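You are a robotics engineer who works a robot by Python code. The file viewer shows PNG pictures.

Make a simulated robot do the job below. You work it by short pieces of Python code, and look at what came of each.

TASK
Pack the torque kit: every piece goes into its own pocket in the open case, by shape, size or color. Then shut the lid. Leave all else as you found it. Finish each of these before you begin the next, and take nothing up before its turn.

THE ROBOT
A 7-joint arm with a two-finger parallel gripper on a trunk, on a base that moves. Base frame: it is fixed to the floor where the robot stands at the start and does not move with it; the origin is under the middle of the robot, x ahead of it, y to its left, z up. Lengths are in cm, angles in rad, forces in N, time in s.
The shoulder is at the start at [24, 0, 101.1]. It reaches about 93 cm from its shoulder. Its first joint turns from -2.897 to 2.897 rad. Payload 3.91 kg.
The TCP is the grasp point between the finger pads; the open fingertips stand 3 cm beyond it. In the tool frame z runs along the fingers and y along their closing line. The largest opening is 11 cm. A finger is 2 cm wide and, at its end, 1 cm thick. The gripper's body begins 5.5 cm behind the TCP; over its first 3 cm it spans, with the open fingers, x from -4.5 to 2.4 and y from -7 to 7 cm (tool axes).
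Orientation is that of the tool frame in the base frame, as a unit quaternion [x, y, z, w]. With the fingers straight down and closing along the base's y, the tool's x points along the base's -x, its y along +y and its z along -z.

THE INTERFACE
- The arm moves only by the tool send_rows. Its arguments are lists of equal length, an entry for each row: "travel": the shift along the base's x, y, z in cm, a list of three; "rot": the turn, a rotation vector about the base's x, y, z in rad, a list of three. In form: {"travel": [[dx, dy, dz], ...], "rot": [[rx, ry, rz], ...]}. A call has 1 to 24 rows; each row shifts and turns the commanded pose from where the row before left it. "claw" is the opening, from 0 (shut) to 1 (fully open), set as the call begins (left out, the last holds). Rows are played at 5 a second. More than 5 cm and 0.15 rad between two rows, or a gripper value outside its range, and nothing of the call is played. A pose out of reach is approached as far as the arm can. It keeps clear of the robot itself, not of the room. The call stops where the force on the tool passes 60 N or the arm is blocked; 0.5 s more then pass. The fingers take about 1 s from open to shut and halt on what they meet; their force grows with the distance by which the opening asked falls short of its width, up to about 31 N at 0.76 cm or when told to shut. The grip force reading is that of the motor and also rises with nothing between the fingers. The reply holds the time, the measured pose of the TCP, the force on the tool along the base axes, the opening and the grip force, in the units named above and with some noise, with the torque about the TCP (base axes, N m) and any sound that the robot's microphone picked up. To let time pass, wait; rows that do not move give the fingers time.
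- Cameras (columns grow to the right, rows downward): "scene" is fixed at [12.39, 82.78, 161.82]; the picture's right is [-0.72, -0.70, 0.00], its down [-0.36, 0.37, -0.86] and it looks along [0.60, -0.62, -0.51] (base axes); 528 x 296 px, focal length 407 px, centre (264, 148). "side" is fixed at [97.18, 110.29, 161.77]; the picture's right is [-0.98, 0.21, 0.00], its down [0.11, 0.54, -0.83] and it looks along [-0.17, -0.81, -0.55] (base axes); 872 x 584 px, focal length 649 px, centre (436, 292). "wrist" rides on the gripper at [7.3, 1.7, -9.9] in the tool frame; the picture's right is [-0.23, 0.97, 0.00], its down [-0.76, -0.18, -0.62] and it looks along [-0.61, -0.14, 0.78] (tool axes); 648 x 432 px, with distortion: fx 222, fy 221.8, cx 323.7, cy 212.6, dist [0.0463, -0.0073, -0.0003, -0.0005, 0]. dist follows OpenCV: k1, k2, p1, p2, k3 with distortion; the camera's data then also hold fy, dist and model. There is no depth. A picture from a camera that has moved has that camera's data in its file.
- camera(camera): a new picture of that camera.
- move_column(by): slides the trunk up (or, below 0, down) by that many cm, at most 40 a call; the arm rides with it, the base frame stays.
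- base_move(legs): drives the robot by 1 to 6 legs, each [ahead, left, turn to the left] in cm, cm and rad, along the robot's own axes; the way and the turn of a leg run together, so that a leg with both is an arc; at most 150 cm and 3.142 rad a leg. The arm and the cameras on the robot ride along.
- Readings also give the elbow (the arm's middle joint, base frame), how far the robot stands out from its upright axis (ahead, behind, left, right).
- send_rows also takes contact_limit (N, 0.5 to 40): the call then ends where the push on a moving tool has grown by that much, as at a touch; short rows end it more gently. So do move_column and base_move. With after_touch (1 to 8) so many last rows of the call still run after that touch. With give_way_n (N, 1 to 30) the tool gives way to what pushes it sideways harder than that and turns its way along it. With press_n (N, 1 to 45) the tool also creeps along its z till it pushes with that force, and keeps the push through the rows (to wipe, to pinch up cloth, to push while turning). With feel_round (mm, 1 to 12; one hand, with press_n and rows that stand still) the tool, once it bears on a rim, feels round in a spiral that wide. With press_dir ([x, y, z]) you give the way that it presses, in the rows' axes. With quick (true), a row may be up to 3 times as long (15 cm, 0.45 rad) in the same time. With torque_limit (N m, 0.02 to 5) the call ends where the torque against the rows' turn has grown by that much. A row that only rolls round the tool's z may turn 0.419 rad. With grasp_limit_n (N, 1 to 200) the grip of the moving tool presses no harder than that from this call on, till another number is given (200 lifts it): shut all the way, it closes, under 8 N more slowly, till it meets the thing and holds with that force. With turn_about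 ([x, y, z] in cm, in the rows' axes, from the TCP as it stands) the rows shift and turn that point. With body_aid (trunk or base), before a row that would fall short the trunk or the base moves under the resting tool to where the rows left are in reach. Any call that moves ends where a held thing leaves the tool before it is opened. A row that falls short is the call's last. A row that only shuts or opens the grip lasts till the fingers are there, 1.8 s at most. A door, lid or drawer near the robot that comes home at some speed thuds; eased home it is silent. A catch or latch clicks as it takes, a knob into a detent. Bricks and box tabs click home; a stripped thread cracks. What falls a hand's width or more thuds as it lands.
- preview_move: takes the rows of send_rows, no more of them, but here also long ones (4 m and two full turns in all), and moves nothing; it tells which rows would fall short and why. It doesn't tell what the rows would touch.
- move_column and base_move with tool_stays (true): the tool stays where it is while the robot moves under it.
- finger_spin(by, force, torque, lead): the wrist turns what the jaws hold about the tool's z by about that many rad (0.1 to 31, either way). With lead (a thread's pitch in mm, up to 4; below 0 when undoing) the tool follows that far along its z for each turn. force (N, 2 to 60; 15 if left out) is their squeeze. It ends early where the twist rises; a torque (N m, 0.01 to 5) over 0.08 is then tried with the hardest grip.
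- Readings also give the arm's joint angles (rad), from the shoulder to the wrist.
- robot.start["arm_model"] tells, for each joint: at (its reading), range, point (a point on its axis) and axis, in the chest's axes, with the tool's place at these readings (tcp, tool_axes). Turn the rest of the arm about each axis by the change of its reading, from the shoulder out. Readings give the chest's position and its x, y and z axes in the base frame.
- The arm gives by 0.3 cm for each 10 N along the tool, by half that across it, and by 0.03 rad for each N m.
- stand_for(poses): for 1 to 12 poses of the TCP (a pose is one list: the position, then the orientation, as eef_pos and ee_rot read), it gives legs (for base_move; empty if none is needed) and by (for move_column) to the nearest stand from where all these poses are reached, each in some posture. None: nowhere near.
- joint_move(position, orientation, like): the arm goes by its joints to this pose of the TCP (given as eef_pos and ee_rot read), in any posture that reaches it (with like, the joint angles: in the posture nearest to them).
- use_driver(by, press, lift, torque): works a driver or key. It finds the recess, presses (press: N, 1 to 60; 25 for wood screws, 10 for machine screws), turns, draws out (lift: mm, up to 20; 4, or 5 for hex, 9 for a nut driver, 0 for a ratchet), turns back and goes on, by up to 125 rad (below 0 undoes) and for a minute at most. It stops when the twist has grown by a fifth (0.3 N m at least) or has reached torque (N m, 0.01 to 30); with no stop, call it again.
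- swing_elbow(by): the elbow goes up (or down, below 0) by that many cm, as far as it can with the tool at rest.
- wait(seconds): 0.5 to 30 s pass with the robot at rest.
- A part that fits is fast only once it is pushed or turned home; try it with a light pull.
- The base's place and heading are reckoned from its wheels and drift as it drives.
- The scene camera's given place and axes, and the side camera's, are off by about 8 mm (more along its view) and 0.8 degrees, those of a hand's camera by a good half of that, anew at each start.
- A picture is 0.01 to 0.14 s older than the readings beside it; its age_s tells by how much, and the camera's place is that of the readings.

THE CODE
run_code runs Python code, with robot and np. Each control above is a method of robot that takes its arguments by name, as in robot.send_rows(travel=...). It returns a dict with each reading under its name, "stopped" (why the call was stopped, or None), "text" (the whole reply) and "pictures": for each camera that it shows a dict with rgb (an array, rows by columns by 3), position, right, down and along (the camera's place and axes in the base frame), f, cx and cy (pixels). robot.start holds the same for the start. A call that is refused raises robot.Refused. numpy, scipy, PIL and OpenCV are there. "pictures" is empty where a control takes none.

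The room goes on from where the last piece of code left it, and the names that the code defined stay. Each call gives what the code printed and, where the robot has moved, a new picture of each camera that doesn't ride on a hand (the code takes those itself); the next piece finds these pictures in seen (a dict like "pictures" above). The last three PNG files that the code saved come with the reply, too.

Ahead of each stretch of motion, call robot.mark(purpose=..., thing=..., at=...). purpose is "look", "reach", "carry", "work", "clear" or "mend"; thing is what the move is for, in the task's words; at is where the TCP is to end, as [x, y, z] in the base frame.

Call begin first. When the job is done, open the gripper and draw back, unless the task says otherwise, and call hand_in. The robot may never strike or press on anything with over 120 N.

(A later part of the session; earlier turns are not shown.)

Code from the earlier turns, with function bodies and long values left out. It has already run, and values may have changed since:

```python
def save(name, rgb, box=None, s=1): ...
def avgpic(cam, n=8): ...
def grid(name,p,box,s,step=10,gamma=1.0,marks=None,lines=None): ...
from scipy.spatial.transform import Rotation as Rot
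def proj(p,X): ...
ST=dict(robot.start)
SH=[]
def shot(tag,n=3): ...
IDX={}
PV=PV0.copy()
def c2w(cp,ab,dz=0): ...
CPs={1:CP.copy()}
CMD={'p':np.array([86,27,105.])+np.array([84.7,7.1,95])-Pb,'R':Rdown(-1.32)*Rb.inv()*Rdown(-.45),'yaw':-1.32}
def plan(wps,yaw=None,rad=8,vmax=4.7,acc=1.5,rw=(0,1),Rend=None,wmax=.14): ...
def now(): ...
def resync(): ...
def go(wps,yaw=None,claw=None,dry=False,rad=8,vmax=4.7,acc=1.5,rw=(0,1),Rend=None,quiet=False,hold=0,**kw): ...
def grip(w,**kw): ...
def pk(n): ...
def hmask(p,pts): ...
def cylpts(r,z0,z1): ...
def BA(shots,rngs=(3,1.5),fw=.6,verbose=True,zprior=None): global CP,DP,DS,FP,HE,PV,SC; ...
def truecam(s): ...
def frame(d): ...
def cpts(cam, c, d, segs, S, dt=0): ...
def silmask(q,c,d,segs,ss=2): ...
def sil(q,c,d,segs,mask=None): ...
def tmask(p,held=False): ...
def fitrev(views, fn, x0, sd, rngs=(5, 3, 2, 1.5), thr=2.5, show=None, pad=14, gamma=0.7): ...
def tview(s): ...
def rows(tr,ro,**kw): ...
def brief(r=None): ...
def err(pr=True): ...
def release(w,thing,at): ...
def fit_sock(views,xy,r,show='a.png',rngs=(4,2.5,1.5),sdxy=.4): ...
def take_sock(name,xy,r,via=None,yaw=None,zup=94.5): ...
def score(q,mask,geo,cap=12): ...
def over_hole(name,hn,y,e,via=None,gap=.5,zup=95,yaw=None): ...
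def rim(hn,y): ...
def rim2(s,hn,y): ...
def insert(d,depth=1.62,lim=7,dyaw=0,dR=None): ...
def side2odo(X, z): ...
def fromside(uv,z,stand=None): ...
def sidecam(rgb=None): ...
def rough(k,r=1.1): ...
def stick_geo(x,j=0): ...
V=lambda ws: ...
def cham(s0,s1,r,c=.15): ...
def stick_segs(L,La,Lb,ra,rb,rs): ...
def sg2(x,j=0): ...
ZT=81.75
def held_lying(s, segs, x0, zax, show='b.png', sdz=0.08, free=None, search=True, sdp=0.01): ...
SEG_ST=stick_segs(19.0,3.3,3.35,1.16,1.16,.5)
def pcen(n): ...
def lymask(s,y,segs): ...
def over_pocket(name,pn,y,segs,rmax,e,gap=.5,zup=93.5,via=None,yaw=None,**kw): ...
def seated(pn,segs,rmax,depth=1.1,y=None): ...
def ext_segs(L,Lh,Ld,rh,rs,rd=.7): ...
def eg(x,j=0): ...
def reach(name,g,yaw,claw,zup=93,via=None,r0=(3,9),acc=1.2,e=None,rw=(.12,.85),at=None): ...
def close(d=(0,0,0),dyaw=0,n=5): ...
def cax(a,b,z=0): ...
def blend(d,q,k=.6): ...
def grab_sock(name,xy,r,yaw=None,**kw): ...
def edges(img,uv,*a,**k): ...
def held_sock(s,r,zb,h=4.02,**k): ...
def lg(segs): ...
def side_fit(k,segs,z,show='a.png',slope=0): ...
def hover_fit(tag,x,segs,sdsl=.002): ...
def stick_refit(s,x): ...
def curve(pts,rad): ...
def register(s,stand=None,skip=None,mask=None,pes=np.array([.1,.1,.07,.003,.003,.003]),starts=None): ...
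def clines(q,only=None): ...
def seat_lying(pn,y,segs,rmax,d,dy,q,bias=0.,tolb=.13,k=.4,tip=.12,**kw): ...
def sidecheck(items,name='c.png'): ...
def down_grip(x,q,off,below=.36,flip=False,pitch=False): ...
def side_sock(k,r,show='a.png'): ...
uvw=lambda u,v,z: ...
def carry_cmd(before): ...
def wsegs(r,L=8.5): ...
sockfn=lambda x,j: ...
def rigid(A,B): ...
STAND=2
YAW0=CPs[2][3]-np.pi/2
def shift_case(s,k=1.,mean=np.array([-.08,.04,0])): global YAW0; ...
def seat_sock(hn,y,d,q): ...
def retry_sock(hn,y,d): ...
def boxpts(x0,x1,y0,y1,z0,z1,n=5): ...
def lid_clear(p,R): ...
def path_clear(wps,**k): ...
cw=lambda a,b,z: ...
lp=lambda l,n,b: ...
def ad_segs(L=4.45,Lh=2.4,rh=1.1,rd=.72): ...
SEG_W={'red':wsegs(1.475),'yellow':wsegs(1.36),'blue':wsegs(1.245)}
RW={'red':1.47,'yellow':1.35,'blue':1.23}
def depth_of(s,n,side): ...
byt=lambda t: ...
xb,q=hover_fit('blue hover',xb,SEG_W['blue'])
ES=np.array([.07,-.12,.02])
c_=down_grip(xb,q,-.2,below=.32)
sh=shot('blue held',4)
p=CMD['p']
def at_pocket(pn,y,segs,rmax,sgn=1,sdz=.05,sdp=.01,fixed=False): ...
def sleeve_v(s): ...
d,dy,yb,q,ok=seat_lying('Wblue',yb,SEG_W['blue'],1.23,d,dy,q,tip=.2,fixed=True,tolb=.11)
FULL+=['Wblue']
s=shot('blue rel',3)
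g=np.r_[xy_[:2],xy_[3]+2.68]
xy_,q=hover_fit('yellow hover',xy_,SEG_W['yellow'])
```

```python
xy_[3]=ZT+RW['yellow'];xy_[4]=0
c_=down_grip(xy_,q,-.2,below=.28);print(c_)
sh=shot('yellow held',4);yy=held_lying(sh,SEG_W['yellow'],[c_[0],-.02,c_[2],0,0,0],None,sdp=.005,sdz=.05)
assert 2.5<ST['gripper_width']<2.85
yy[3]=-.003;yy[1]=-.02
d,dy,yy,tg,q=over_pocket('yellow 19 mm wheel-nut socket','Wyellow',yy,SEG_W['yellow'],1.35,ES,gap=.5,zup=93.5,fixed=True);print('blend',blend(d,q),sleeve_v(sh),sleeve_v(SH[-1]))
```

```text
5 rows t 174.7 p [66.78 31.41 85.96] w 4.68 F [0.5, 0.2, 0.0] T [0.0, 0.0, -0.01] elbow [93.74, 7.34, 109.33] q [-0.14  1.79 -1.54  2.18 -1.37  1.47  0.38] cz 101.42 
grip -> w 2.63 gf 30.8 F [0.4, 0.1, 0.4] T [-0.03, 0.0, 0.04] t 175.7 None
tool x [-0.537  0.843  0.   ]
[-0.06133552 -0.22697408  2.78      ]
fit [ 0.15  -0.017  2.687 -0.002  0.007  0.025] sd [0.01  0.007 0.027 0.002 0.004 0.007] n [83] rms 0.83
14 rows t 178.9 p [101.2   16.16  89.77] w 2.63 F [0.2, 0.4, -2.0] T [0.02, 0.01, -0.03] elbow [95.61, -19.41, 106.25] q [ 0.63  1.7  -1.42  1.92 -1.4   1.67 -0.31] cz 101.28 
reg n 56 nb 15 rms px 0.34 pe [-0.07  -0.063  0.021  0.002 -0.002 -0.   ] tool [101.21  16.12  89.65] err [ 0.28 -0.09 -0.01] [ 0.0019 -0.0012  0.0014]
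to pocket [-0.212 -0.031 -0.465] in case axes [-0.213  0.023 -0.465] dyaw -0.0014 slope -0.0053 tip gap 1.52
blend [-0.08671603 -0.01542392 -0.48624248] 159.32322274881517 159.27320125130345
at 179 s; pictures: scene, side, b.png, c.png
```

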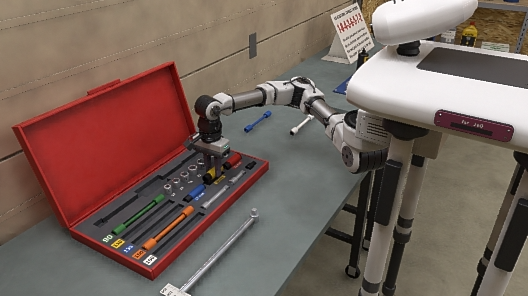

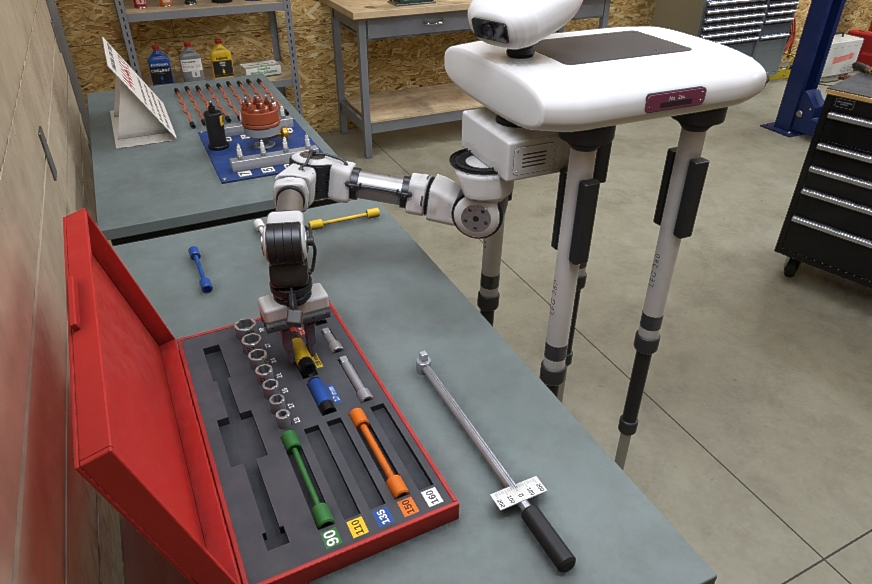

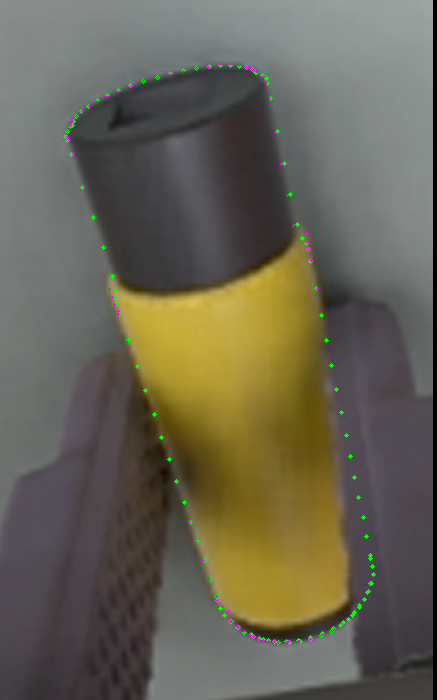

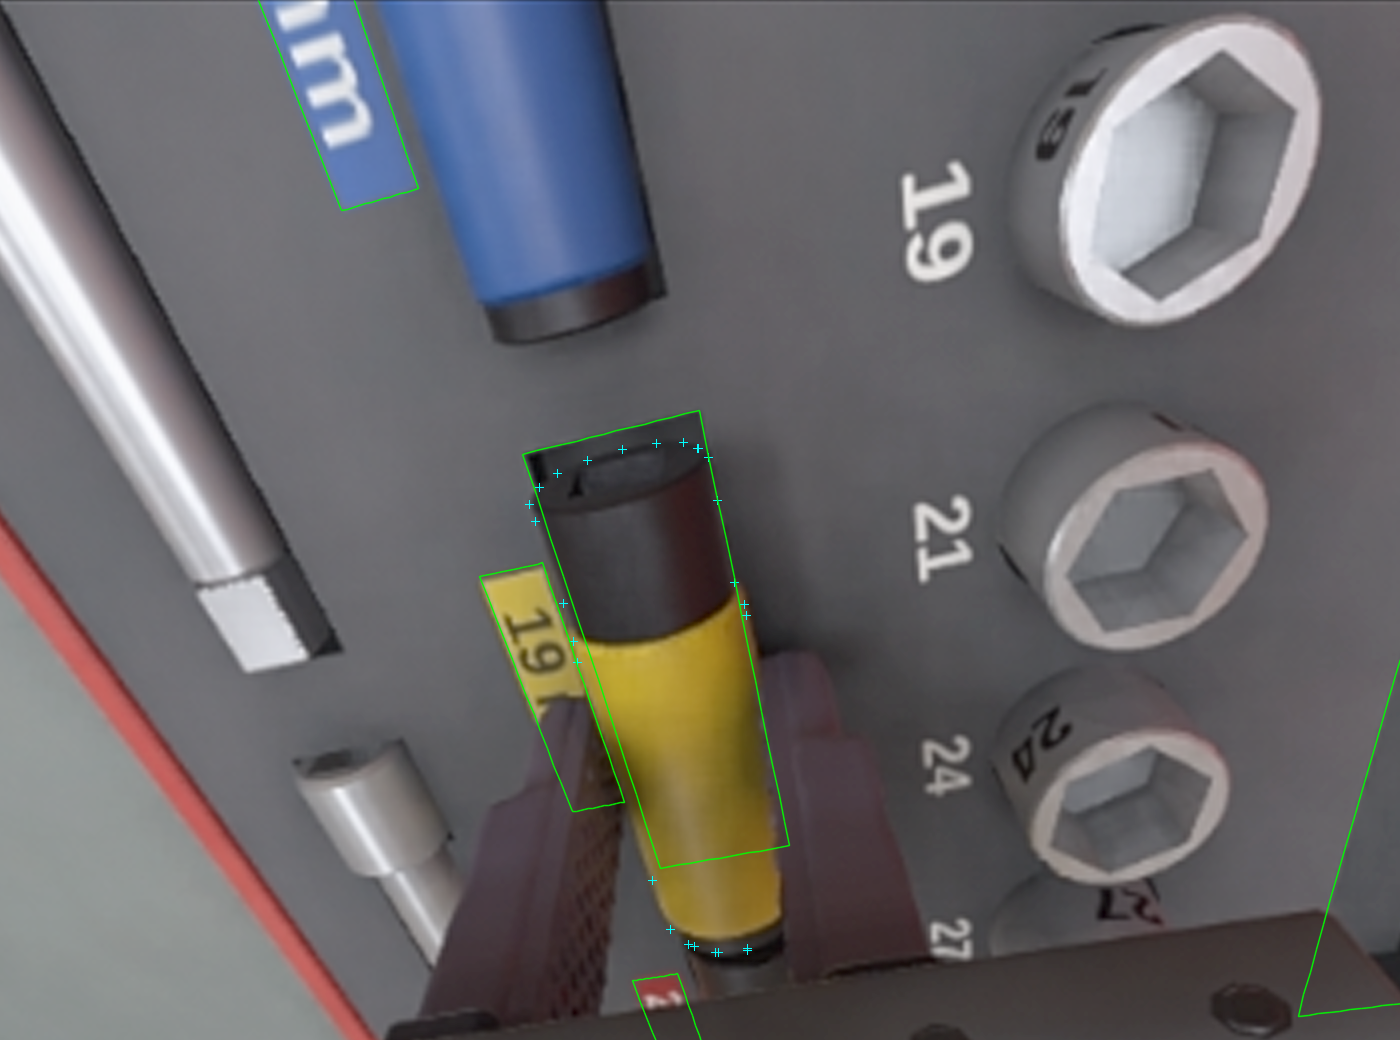

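```python
ES=np.array([.1,-.1,.02]);EF=np.array([.1,-.14,-.03])
d,dy,yy,q,ok=seat_lying('Wyellow',yy,SEG_W['yellow'],1.35,d,dy,q,tip=.22,fixed=True,tolb=.11);print(ok)
if ok:
    release(4.0,'yellow 19 mm wheel-nut socket',CMD['p']+[0,0,5]);FULL+=['Wyellow']
    s=shot('yellow rel',3);grid('b.png',s,(230,70,420,260),5,step=0,gamma=.6)
    xw=side_fit('whiteS',SEG_ST,ZT+1.15,show='a.png')
```

```text
t 179.8 p [100.98  16.13  89.4 ] w 2.63 F [-0.3, 0.0, -1.7] T [0.02, 0.03, 0.0] elbow [95.73, -19.56, 105.74] q [ 0.63  1.69 -1.43  1.94 -1.41  1.66 -0.29] cz 101.28 
reg n 50 nb 10 rms px 0.35 pe [-0.11  -0.018  0.017  0.    -0.004  0.   ] tool [100.95  16.1   89.25] err [ 0.16 -0.09 -0.07] [ 0.0016 -0.0025 -0.0062]
to pocket [ 0.046 -0.01  -0.064] in case axes [ 0.042 -0.021 -0.064] dyaw 0.0076 slope -0.0060 tip gap 1.12
t 181.0 p [100.94  16.05  88.47] w 2.63 F [-0.6, -0.6, -1.2] T [-0.01, 0.01, -0.01] elbow [95.85, -19.51, 105.68] q [ 0.64  1.68 -1.44  1.94 -1.42  1.65 -0.3 ] cz 101.28 
reg n 47 nb 7 rms px 0.38 pe [-0.044 -0.03   0.053  0.    -0.005  0.001] tool [100.92  16.06  88.35] err [ 0.07 -0.12 -0.07] [ 0.0023 -0.0025 -0.0027]
to pocket [0.074 0.032 0.836] in case axes [0.08  0.013 0.836] dyaw -0.0012 slope -0.0053 tip gap 0.22
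True
grip -> w 4.05 gf 0.1 F [-0.2, -0.1, -0.4] T [0.02, 0.02, 0.0] t 181.8 None
fit [107.902 -37.199   1.801  82.9    -0.     -0.013] sd [0.01  0.028 0.001 0.001 0.001 0.007] n [217] rms 0.76
at 182 s; pictures: scene, side, c.png, b.png, a.png
```

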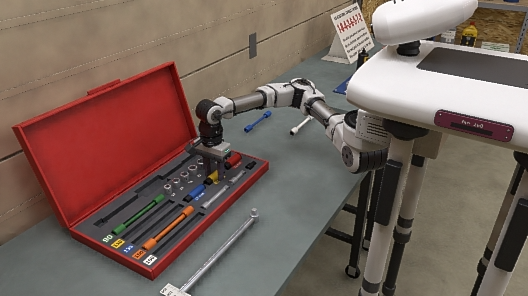

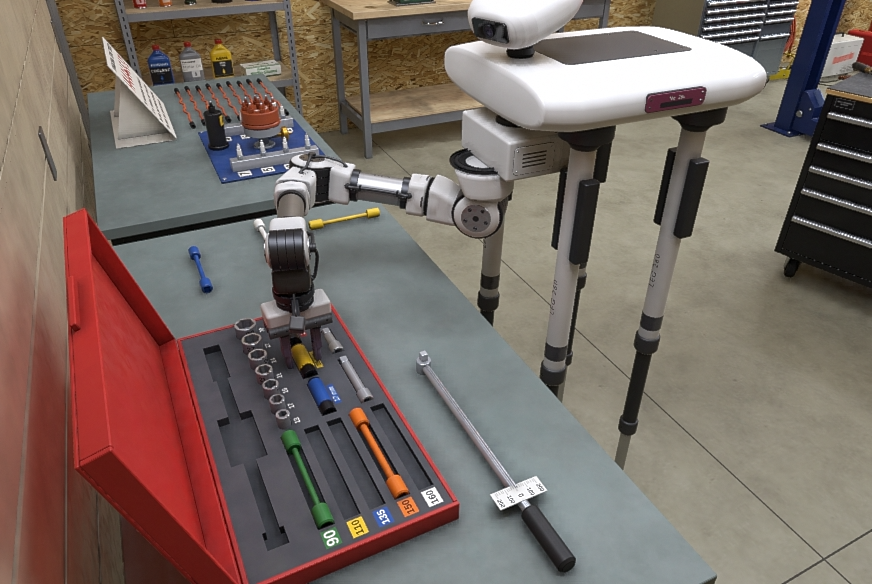

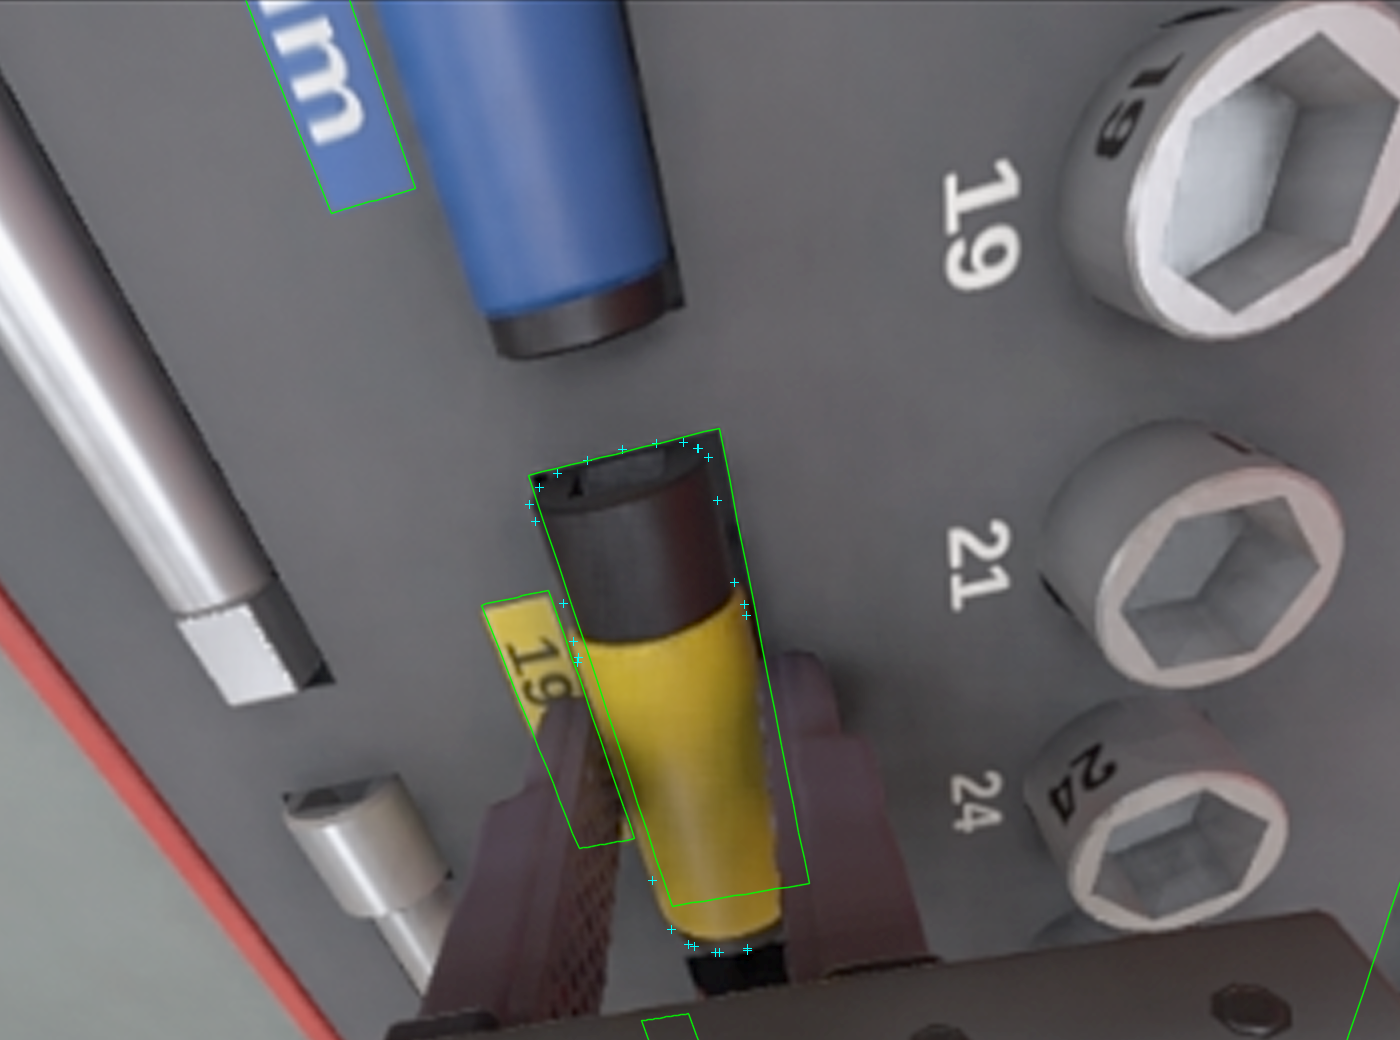

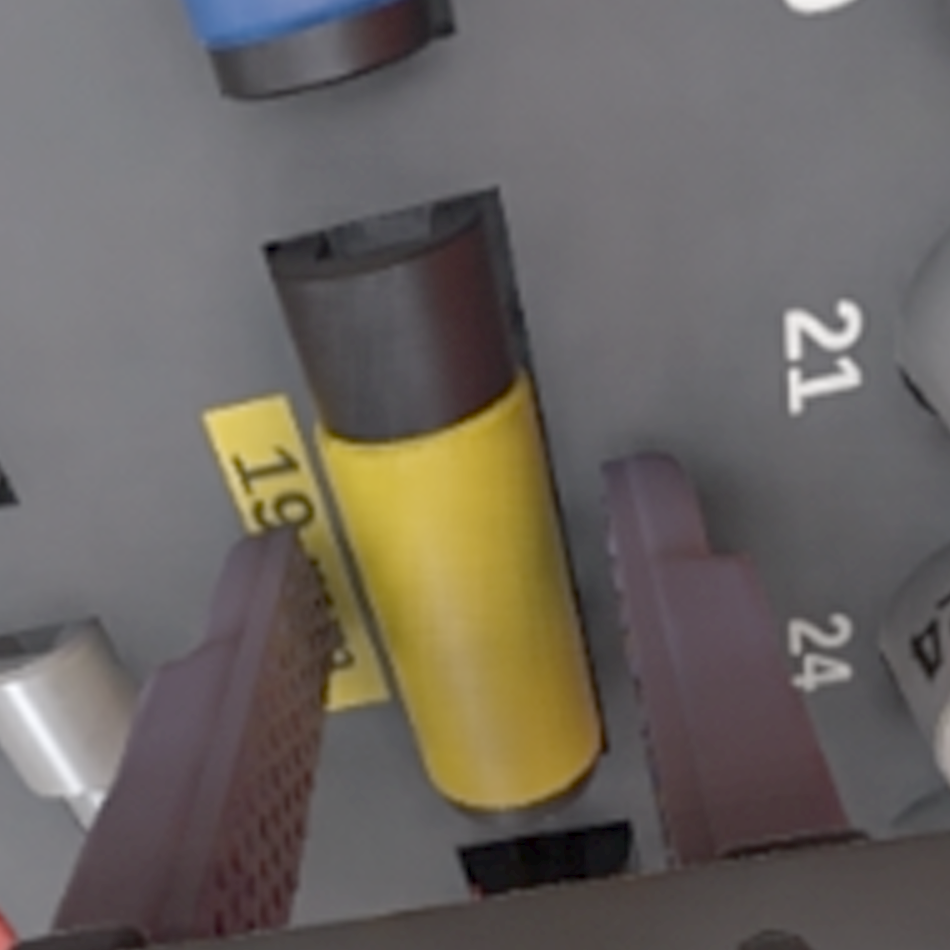

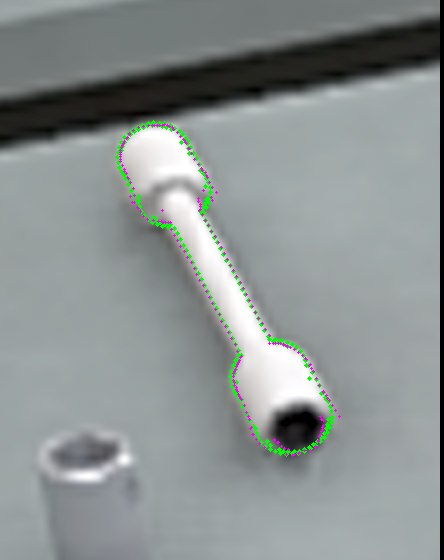

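```python
def fetch_stick(name,x,yaw,zup=93.5,via=None,r0=(3.5,8),off=1.2):
    dv=np.array([np.cos(x[2]),np.sin(x[2])]);g=np.r_[x[:2]+off*dv,85.6]
    reach(name,g+[0,0,2.3],yaw,3.2,zup=zup,at=g,r0=r0,via=via)
    x,q=hover_fit(name+' hover',x,SEG_ST);x,SEG=stick_refit(SH[-1],x)
    c_=down_grip(x,q,off,below=.3);print(c_)
    sh=shot(name+' held',3);y=held_lying(sh,SEG,[c_[0],-.02,c_[2],0,0,0],None,sdp=.006)
    assert .65<ST['gripper_width']<1.2
    return y,SEG
yw,SEGw=fetch_stick('white torque stick',xw,xw[2]-np.pi)
d,dy,yw,tg,q=over_pocket('white torque stick','st_white',yw,SEGw,1.15,ES,zup=93);print('blend',blend(d,q))
```

```text
17 rows t 185.5 p [107.74 -35.91  88.09] w 3.24 F [-0.6, 0.1, 0.5] T [0.02, 0.01, 0.0] elbow [71.99, -41.95, 105.07] q [ 1.57  1.67 -1.48  1.63 -1.46  1.66 -1.53] cz 101.11 
reg n 0 nb 0 rms px 0.00 pe [0. 0. 0. 0. 0. 0.] tool [107.63 -35.94  88.03] err [ 0.1  -0.05  0.1 ] [ 0.0014 -0.0035 -0.0039]
fit [107.68  -36.714   1.805  82.868  -0.      0.043] sd [0.004 0.003 0.001 0.015 0.002 0.003] n [144] rms 0.81
fit [107.683 -36.709   1.804  18.995   3.421   3.357   1.207   1.18    0.551  82.898] sd [0.005 0.01  0.001 0.02  0.037 0.008 0.014 0.005 0.004 0.02 ] n [144] rms 0.65
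5 rows t 186.8 p [107.47 -35.7   85.59] w 3.24 F [0.0, -0.3, -0.6] T [-0.02, 0.01, -0.05] elbow [71.98, -41.95, 104.08] q [ 1.58  1.64 -1.51  1.66 -1.5   1.62 -1.52] cz 101.1 
grip -> w 1.04 gf 30.7 F [0.0, 0.3, 0.5] T [0.01, -0.01, 0.04] t 187.6 None
tool x [-0.231  0.973  0.   ]
[-1.03099488 -0.02664003  2.63      ]
fit [-1.104 -0.01   2.503 -0.005  0.     0.024] sd [0.004 0.01  0.036 0.002 0.005 0.004] n [85] rms 0.76
22 rows t 192.5 p [86.96 40.48 89.29] w 1.04 F [0.5, -0.6, -2.8] T [0.01, 0.02, -0.01] elbow [94.46, 5.04, 110.12] q [-0.07  1.83 -1.6   1.62 -1.32  1.53  0.06] cz 101.13 
fit [-1.106 -0.009  2.467 -0.004  0.004  0.028] sd [0.004 0.01  0.034 0.001 0.005 0.004] n [86] rms 0.68
reg n 109 nb 5 rms px 0.23 pe [-0.111 -0.122  0.084  0.003 -0.    -0.   ] tool [86.91 40.33 89.22] err [ 0.15 -0.06 -0.07] [ 0.0028 -0.0019 -0.0048]
to pocket [-0.046 -0.043 -0.448] in case axes [-0.056 -0.031 -0.448] dyaw 0.0060 slope -0.0016 tip gap 1.09
blend [-0.0192124  -0.01992117 -0.49963765]
at 192 s; pictures: scene, side, a.png, b.png, c.png
```

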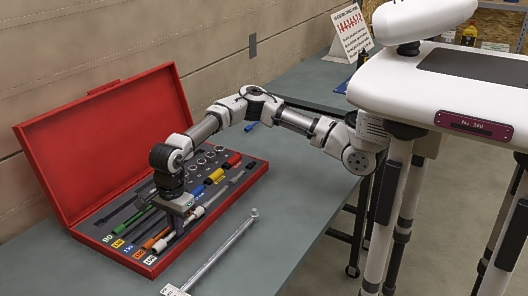

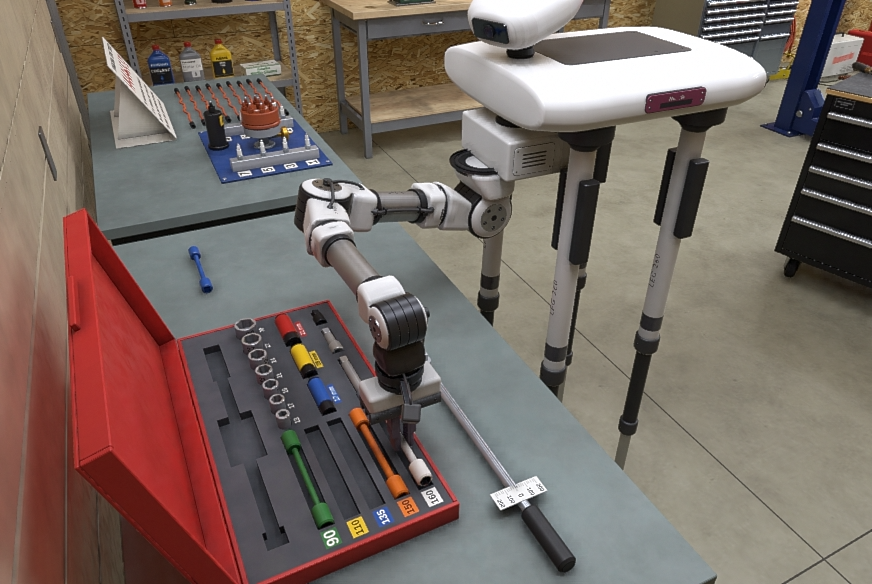

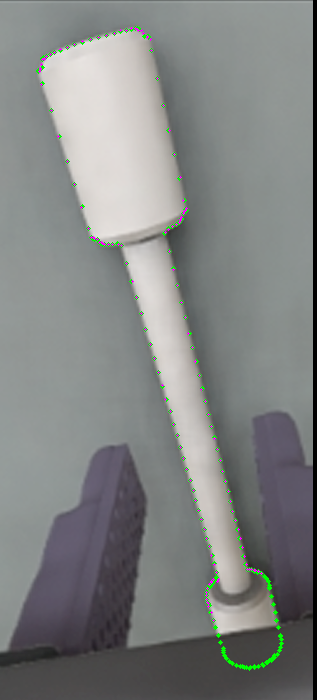

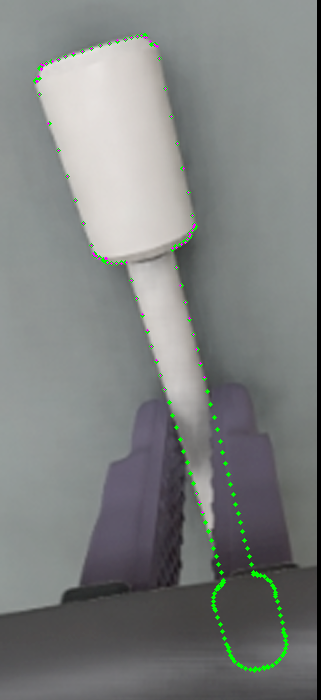

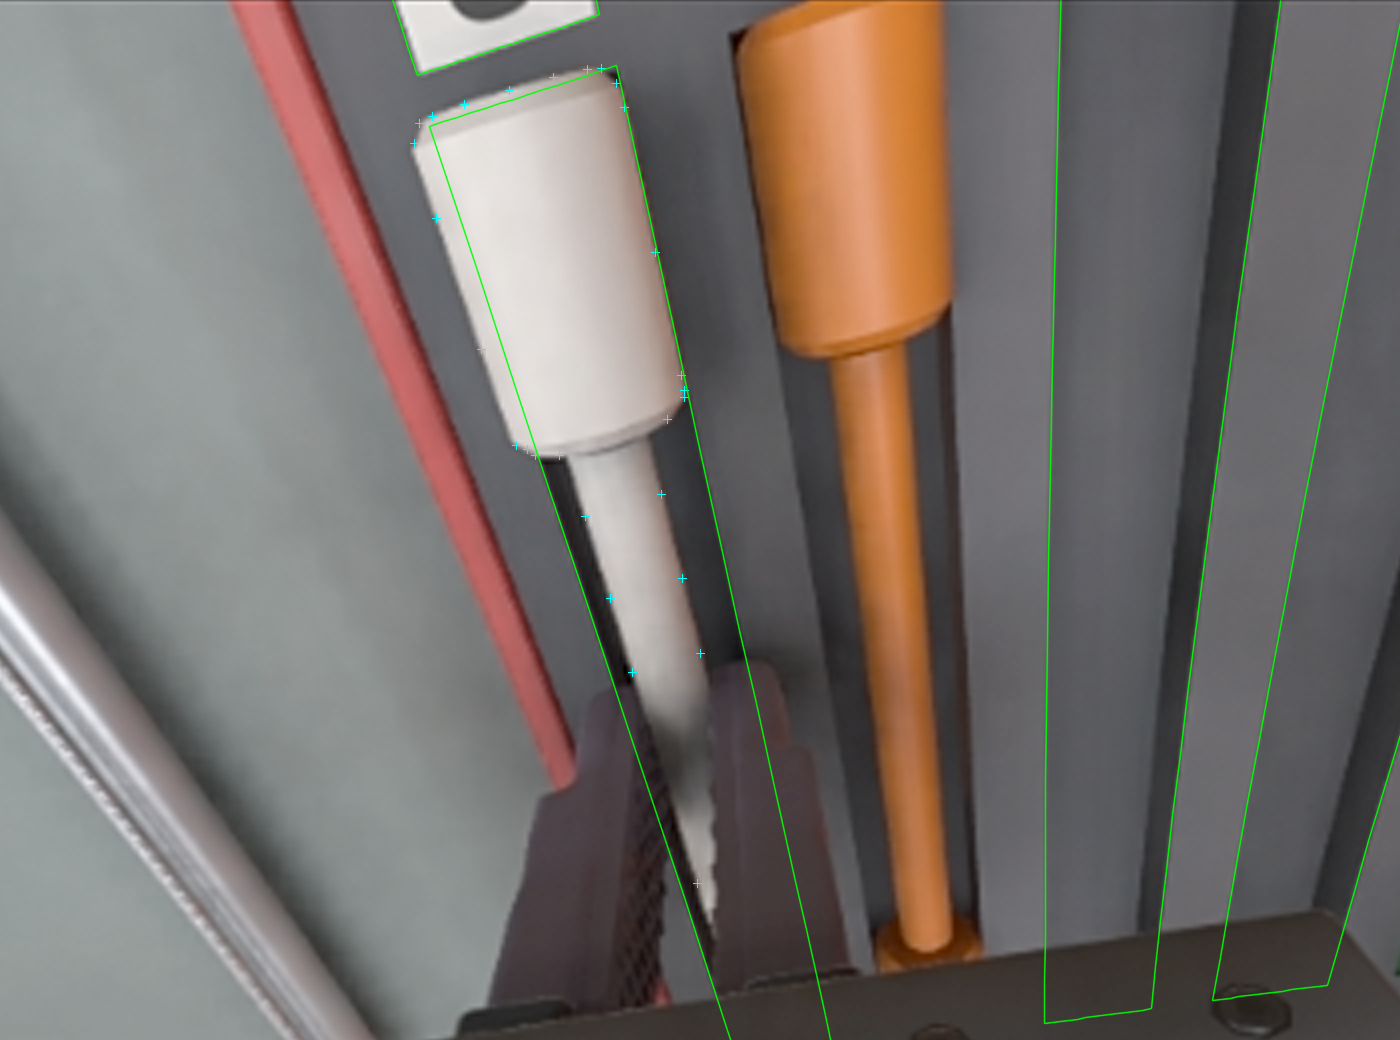

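```python
for n in['green','yellow','blue','orange','white']:print(n,pk('L_'+n).round(2),pk('st_'+n).round(2))
grid('a.png',q,(285,0,345,35),20,step=0,gamma=.5,lines=clines(q)+[proj(q,c2w(CPs[2],[(5.6,pk('st_orange')[3]),(8,pk('st_orange')[3])]))])
```

```text
green [17.17 19.42 53.12 55.94] [17.05 19.49 33.41 52.6 ]
yellow [13.34 15.61 53.11 55.98] [13.25 15.69 33.41 52.6 ]
blue [ 9.52 11.81 53.08 55.97] [ 9.45 11.88 33.41 52.6 ]
orange [ 5.71  8.   53.07 55.98] [ 5.64  8.08 33.41 52.6 ]
white [ 1.9   4.2  53.06 55.99] [ 1.84  4.28 33.41 52.6 ]
at 192 s; pictures: a.png
```

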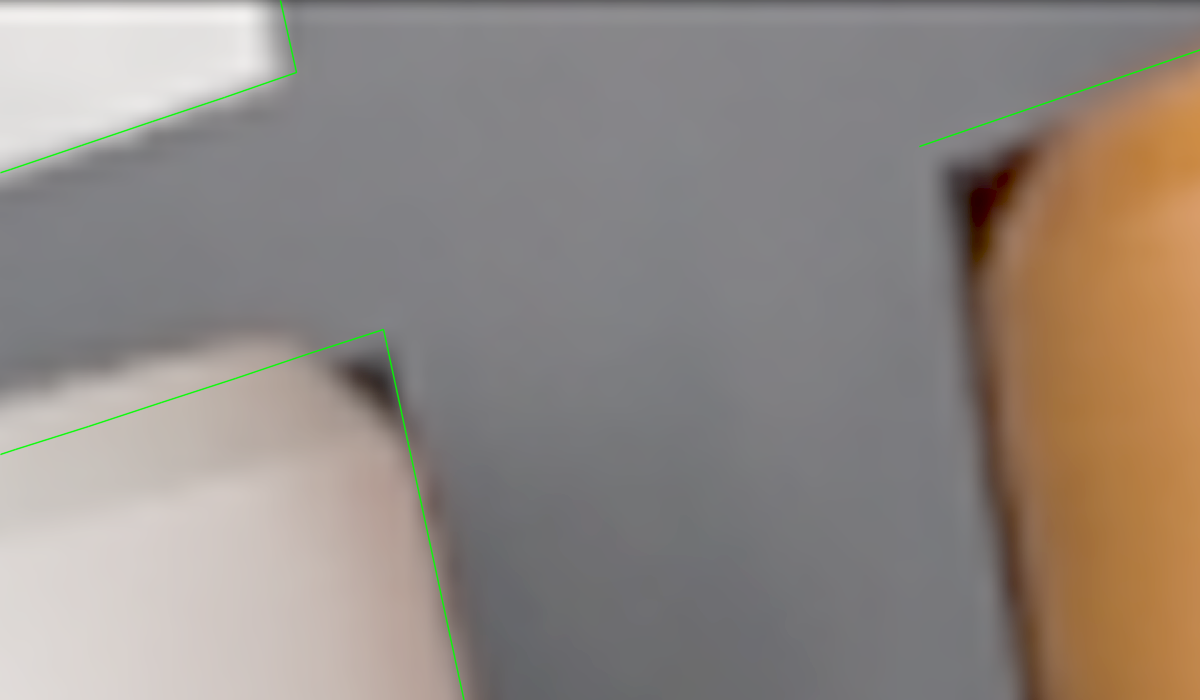

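```python
for n in['green','yellow','blue','orange','white']:
    i=IDX['L_'+n];c=pk('st_'+n)[:2].mean();PV[i:i+4]=[c-1.12,c+1.12+.01,53.112,55.95]
d,dy,yw,tg,q=at_pocket('st_white',yw,SEGw,1.15)
d,dy,yw,q,ok=seat_lying('st_white',yw,SEGw,1.15,d,dy,q,tip=.17,tolb=.1);print(ok)
if ok:
    release(2.3,'white torque stick',CMD['p']+[0,0,5]);FULL+=['st_white']
    s=shot('white rel',3);grid('b.png',s,(200,0,420,260),4,step=0,gamma=.7)
    xbs=side_fit('blueS',SEG_ST,ZT+1.15,show='a.png')
```

```text
fit [-1.108 -0.005  2.439 -0.005  0.008  0.027] sd [0.003 0.01  0.034 0.001 0.005 0.004] n [87] rms 0.67
reg n 108 nb 5 rms px 0.21 pe [-0.125 -0.073  0.086  0.004 -0.    -0.   ] tool [86.9  40.38 89.22] err [ 0.13 -0.01 -0.06] [ 0.0029 -0.0019 -0.0047]
to pocket [-0.037 -0.093 -0.478] in case axes [-0.059 -0.081 -0.478] dyaw 0.0054 slope -0.0054 tip gap 1.09
t 193.8 p [86.88 40.33 88.43] w 1.04 F [-1.0, 1.8, -2.7] T [0.03, 0.03, -0.02] elbow [94.4, 4.88, 109.9] q [-0.06  1.82 -1.61  1.63 -1.33  1.52  0.07] cz 101.13 
fit [-1.106 -0.001  2.408 -0.005  0.01   0.026] sd [0.003 0.01  0.035 0.002 0.005 0.004] n [87] rms 0.64
reg n 100 nb 4 rms px 0.20 pe [-0.136 -0.051  0.086 -0.001 -0.002  0.   ] tool [86.85 40.19 88.34] err [ 0.11 -0.13 -0.03] [-0.0005 -0.0003 -0.0107]
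to pocket [0.018 0.107 0.372] in case axes [0.044 0.099 0.372] dyaw 0.0075 slope -0.0106 tip gap 0.21
True
grip -> w 2.34 gf 0.0 F [0.3, -0.8, 0.1] T [-0.02, 0.01, -0.04] t 194.5 None
fit [122.875 -25.571   1.814  82.9     0.      0.006] sd [0.009 0.023 0.001 0.001 0.001 0.006] n [202] rms 0.51
at 195 s; pictures: scene, side, c.png, b.png, a.png
```

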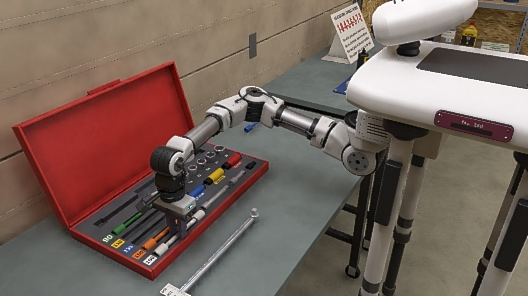

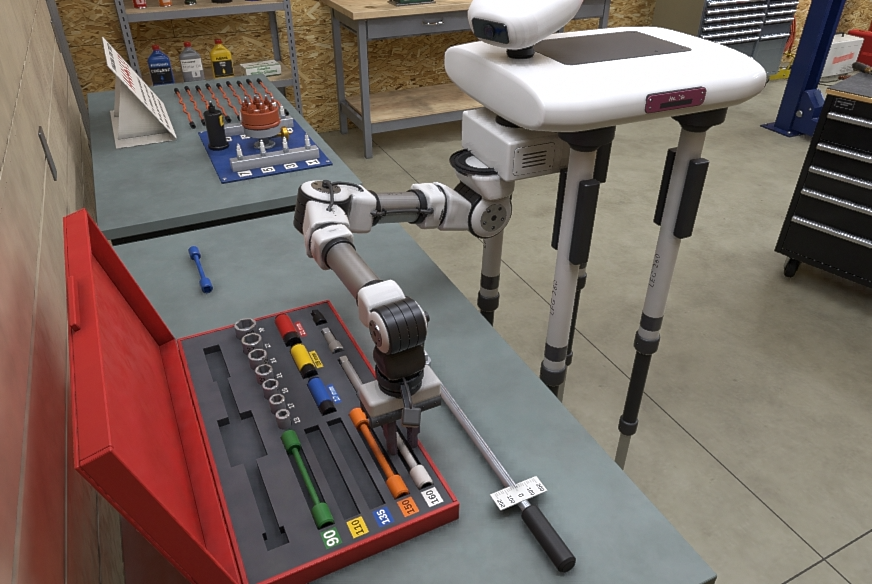

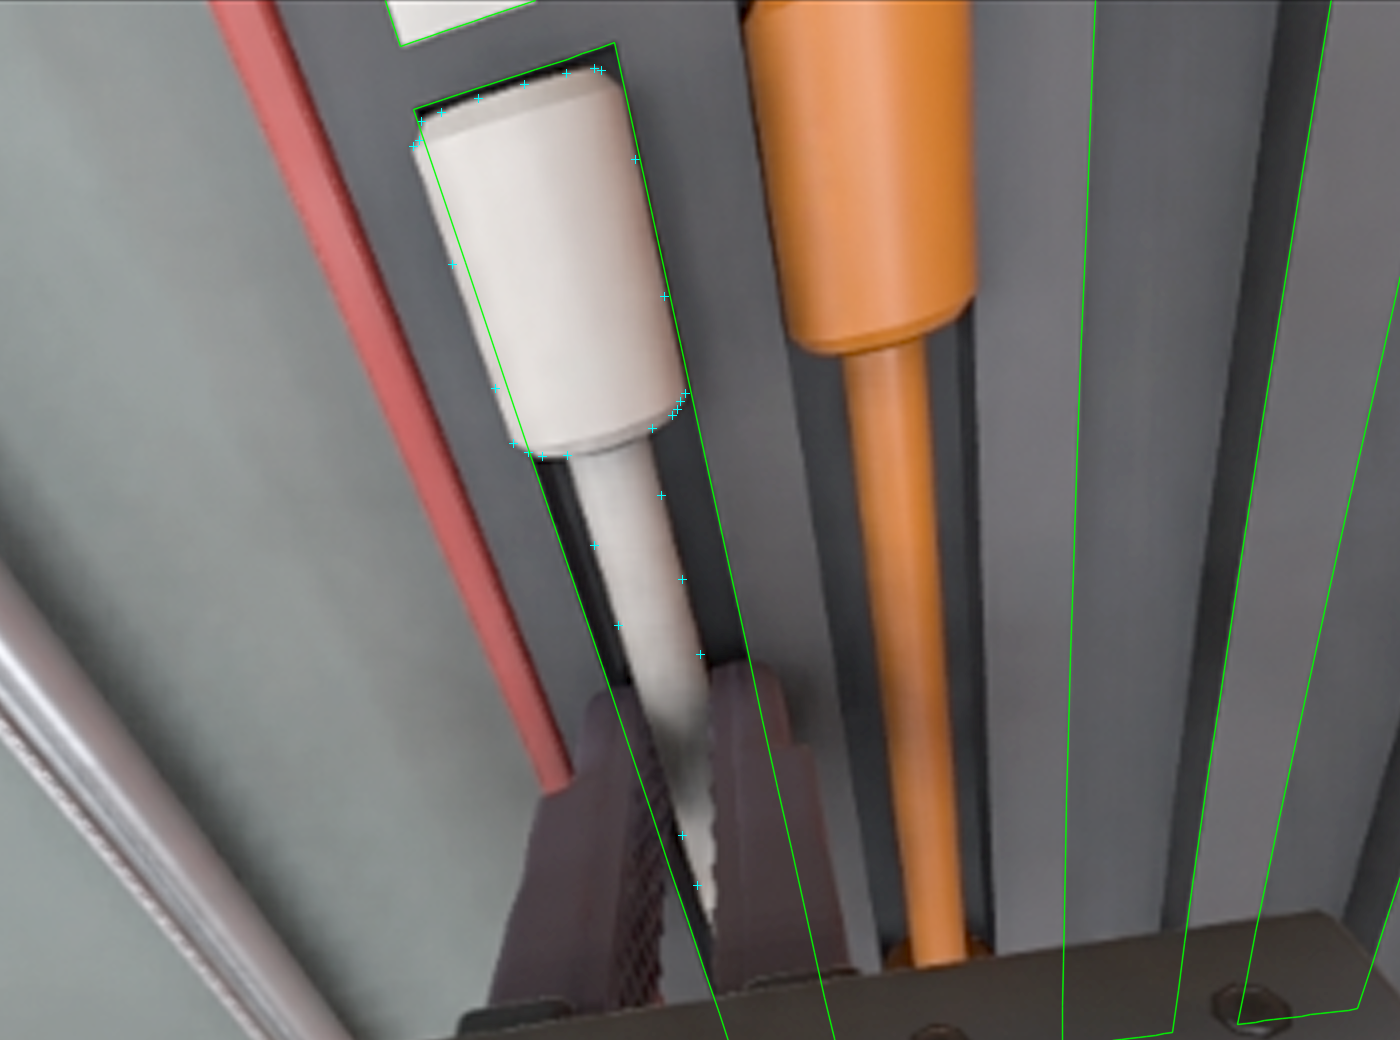

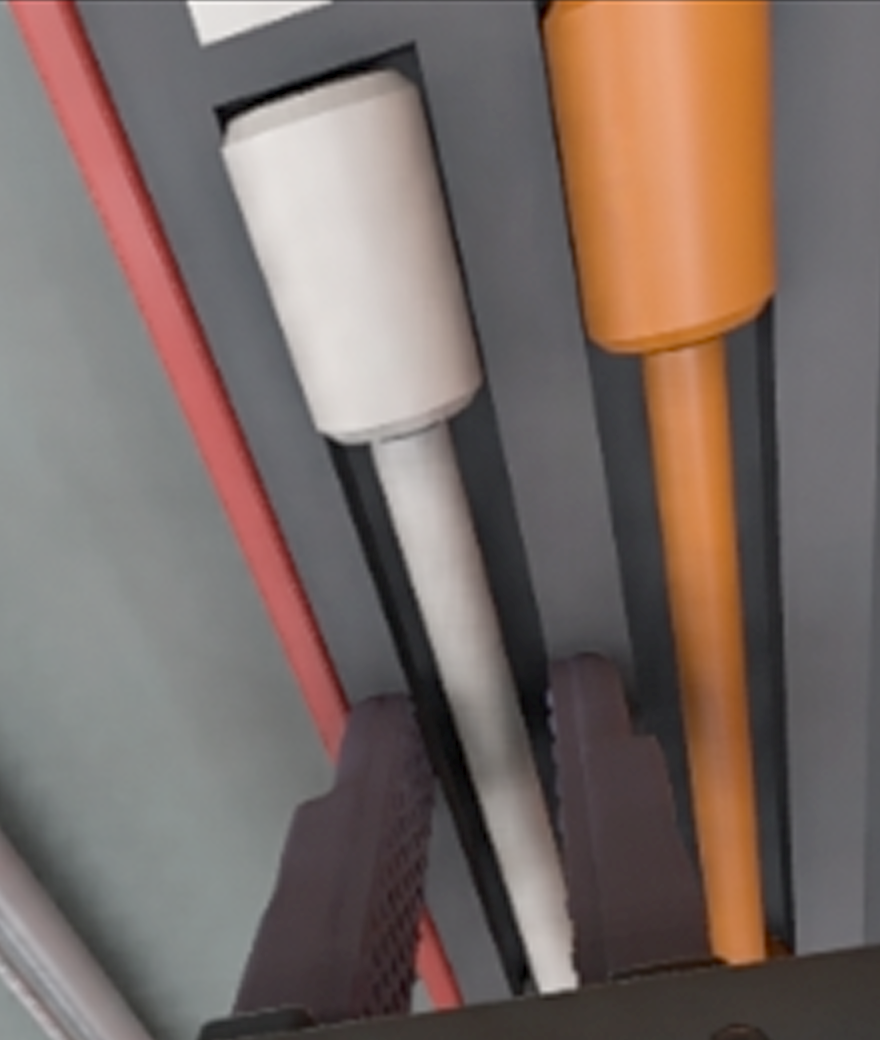

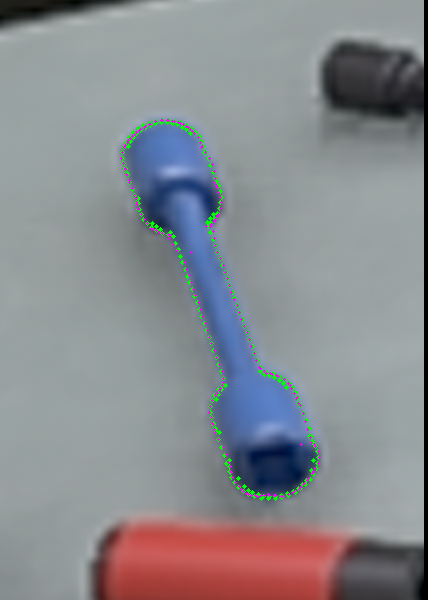

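```python
seated('st_white',SEGw,1.17,depth=1.17)
sc=avgpic('scene',6);grid('a.png',sc,(140,185,230,270),12,step=0,gamma=.8)
```

```text
reg n 90 nb 2 rms px 0.19 pe [-0.138 -0.063  0.056  0.    -0.003  0.001] tool [86.87 40.19 88.29] err [ 0.13 -0.13 -0.07] [ 0.001  -0.0014 -0.0103]
fit [ 0.052  0.019  0.418  0.002 -0.004] sd [0.012 0.006 0.064 0.002 0.01 ] n [105] rms 0.91
at 195 s; pictures: b.png, c.png, a.png
```

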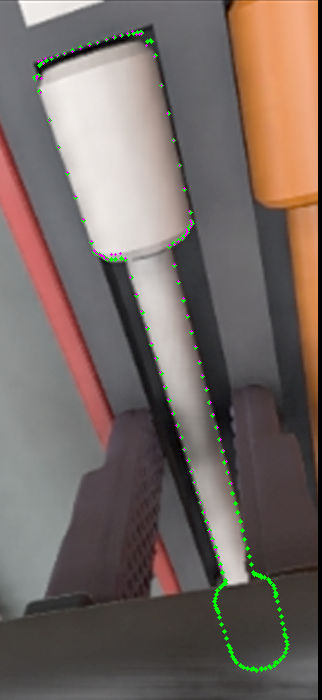

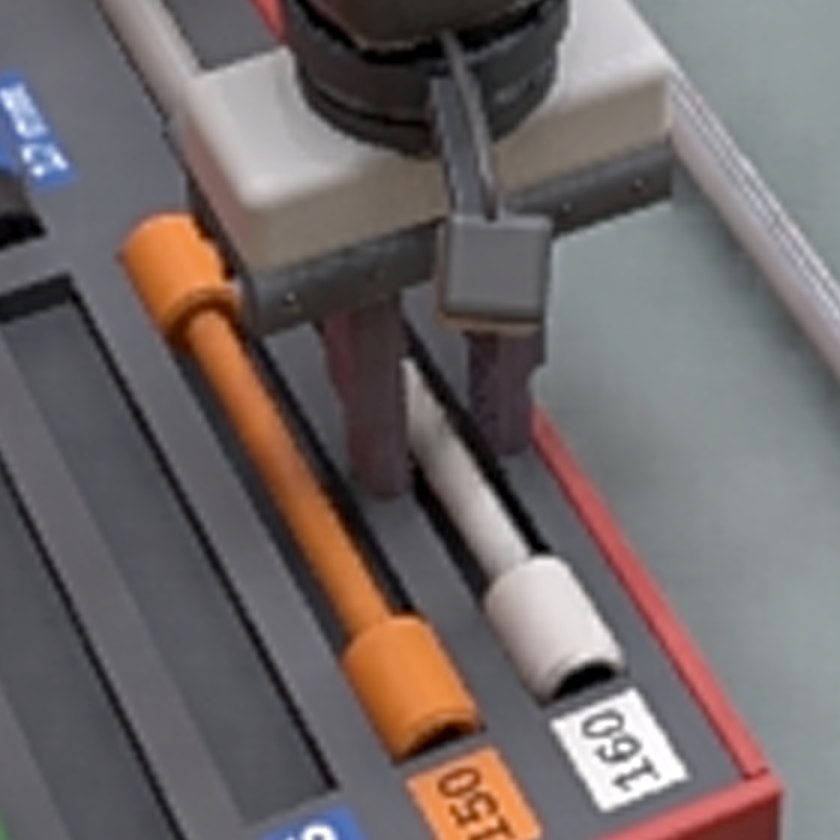

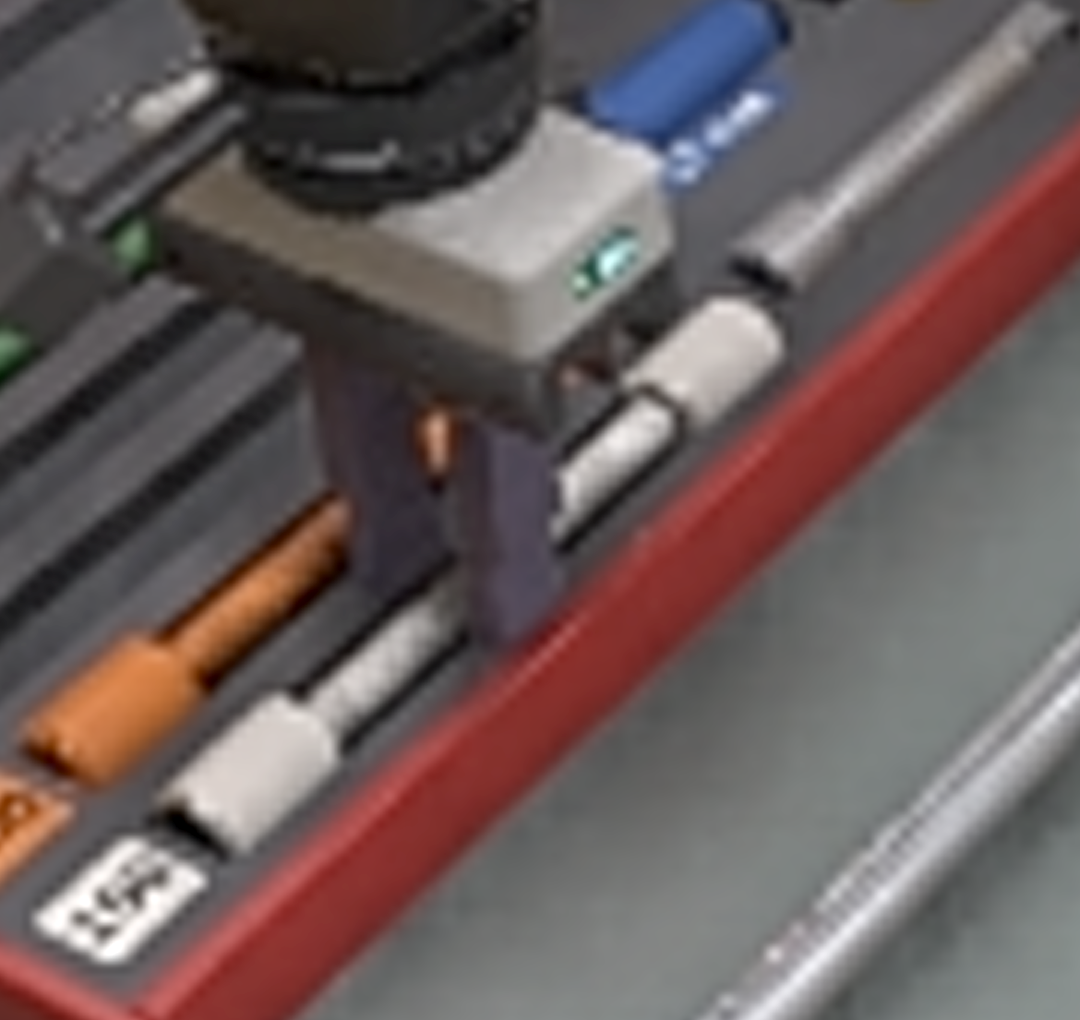

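```python
ybs,SEGb=fetch_stick('blue torque stick',xbs,xbs[2]-np.pi,zup=94)
sidecheck([('st_white',SEGw,0),('st_orange',SEG_ST,0),('Wblue',SEG_W['blue'],.1),('Wyellow',SEG_W['yellow'],.2)],'a.png')
d,dy,ybs,tg,q=over_pocket('blue torque stick','st_blue',ybs,SEGb,1.15,ES,zup=94);print('blend',blend(d,q))
```

```text
21 rows t 199.2 p [122.49 -24.39  88.03] w 3.24 F [1.0, 0.0, 0.0] T [0.03, 0.0, 0.0] elbow [87.02, -32.9, 104.79] q [ 1.07  1.67 -1.5   1.2  -1.51  1.66 -1.48] cz 101.16 
reg n 0 nb 0 rms px 0.00 pe [0. 0. 0. 0. 0. 0.] tool [122.55 -24.32  88.  ] err [ 0.07 -0.05  0.07] [-0.0023 -0.0072 -0.0033]
fit [122.738 -25.316   1.814  82.925   0.002   0.003] sd [0.005 0.003 0.001 0.014 0.002 0.004] n [145] rms 0.75
fit [122.731 -25.314   1.814  19.001   3.27    3.376   1.187   1.172   0.486  82.903] sd [0.006 0.01  0.001 0.02  0.037 0.009 0.016 0.006 0.005 0.02 ] n [143] rms 0.66
4 rows t 200.4 p [122.64 -24.28  85.44] w 3.24 F [0.5, -0.4, -0.5] T [0.02, 0.0, 0.0] elbow [87.14, -32.86, 103.43] q [ 1.08  1.63 -1.53  1.22 -1.53  1.63 -1.47] cz 101.15 
grip -> w 0.91 gf 31.1 F [0.5, 0.4, 0.9] T [-0.01, -0.03, 0.01] t 201.4 None
tool x [-0.241  0.971  0.   ]
[-1.01857039 -0.14844877  2.49      ]
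fit [-1.102 -0.009  2.415 -0.004  0.003  0.013] sd [0.003 0.013 0.037 0.002 0.005 0.005] n [83] rms 0.72
st_white fit [-0.036  0.013  0.152  0.     0.003] sd [0.026 0.062 0.072 0.001 0.002] n [216] rms 0.84
st_orange fit [-0.026  0.019 -0.008 -0.001  0.002] sd [0.023 0.063 0.073 0.001 0.002] n [216] rms 0.77
Wblue fit [-0.048  0.054 -0.093 -0.003 -0.013] sd [0.019 0.067 0.065 0.003 0.007] n [148] rms 0.93
Wyellow fit [-0.073 -0.     0.247 -0.017  0.04 ] sd [0.017 0.067 0.058 0.003 0.005] n [163] rms 0.93
21 rows t 206.0 p [93.92 42.07 89.32] w 0.91 F [0.6, -0.1, -2.5] T [0.03, 0.01, -0.01] elbow [94.1, 5.64, 108.36] q [-0.09  1.79 -1.6   1.4  -1.36  1.58 -0.13] cz 101.16 
fit [-1.104 -0.009  2.413 -0.005  0.013  0.043] sd [0.004 0.014 0.037 0.002 0.006 0.006] n [79] rms 0.72
reg n 92 nb 14 rms px 0.38 pe [-0.049 -0.022 -0.018  0.001  0.    -0.001] tool [93.95 42.05 89.23] err [-0.19 -0.23  0.04] [ 0.0011 -0.008  -0.0071]
to pocket [ 0.276  0.127 -0.518] in case axes [ 0.299  0.055 -0.518] dyaw 0.0060 slope -0.0137 tip gap 1.10
blend [ 0.10329522  0.05150268 -0.50925237]
at 206 s; pictures: scene, side, b.png, a.png, c.png
```

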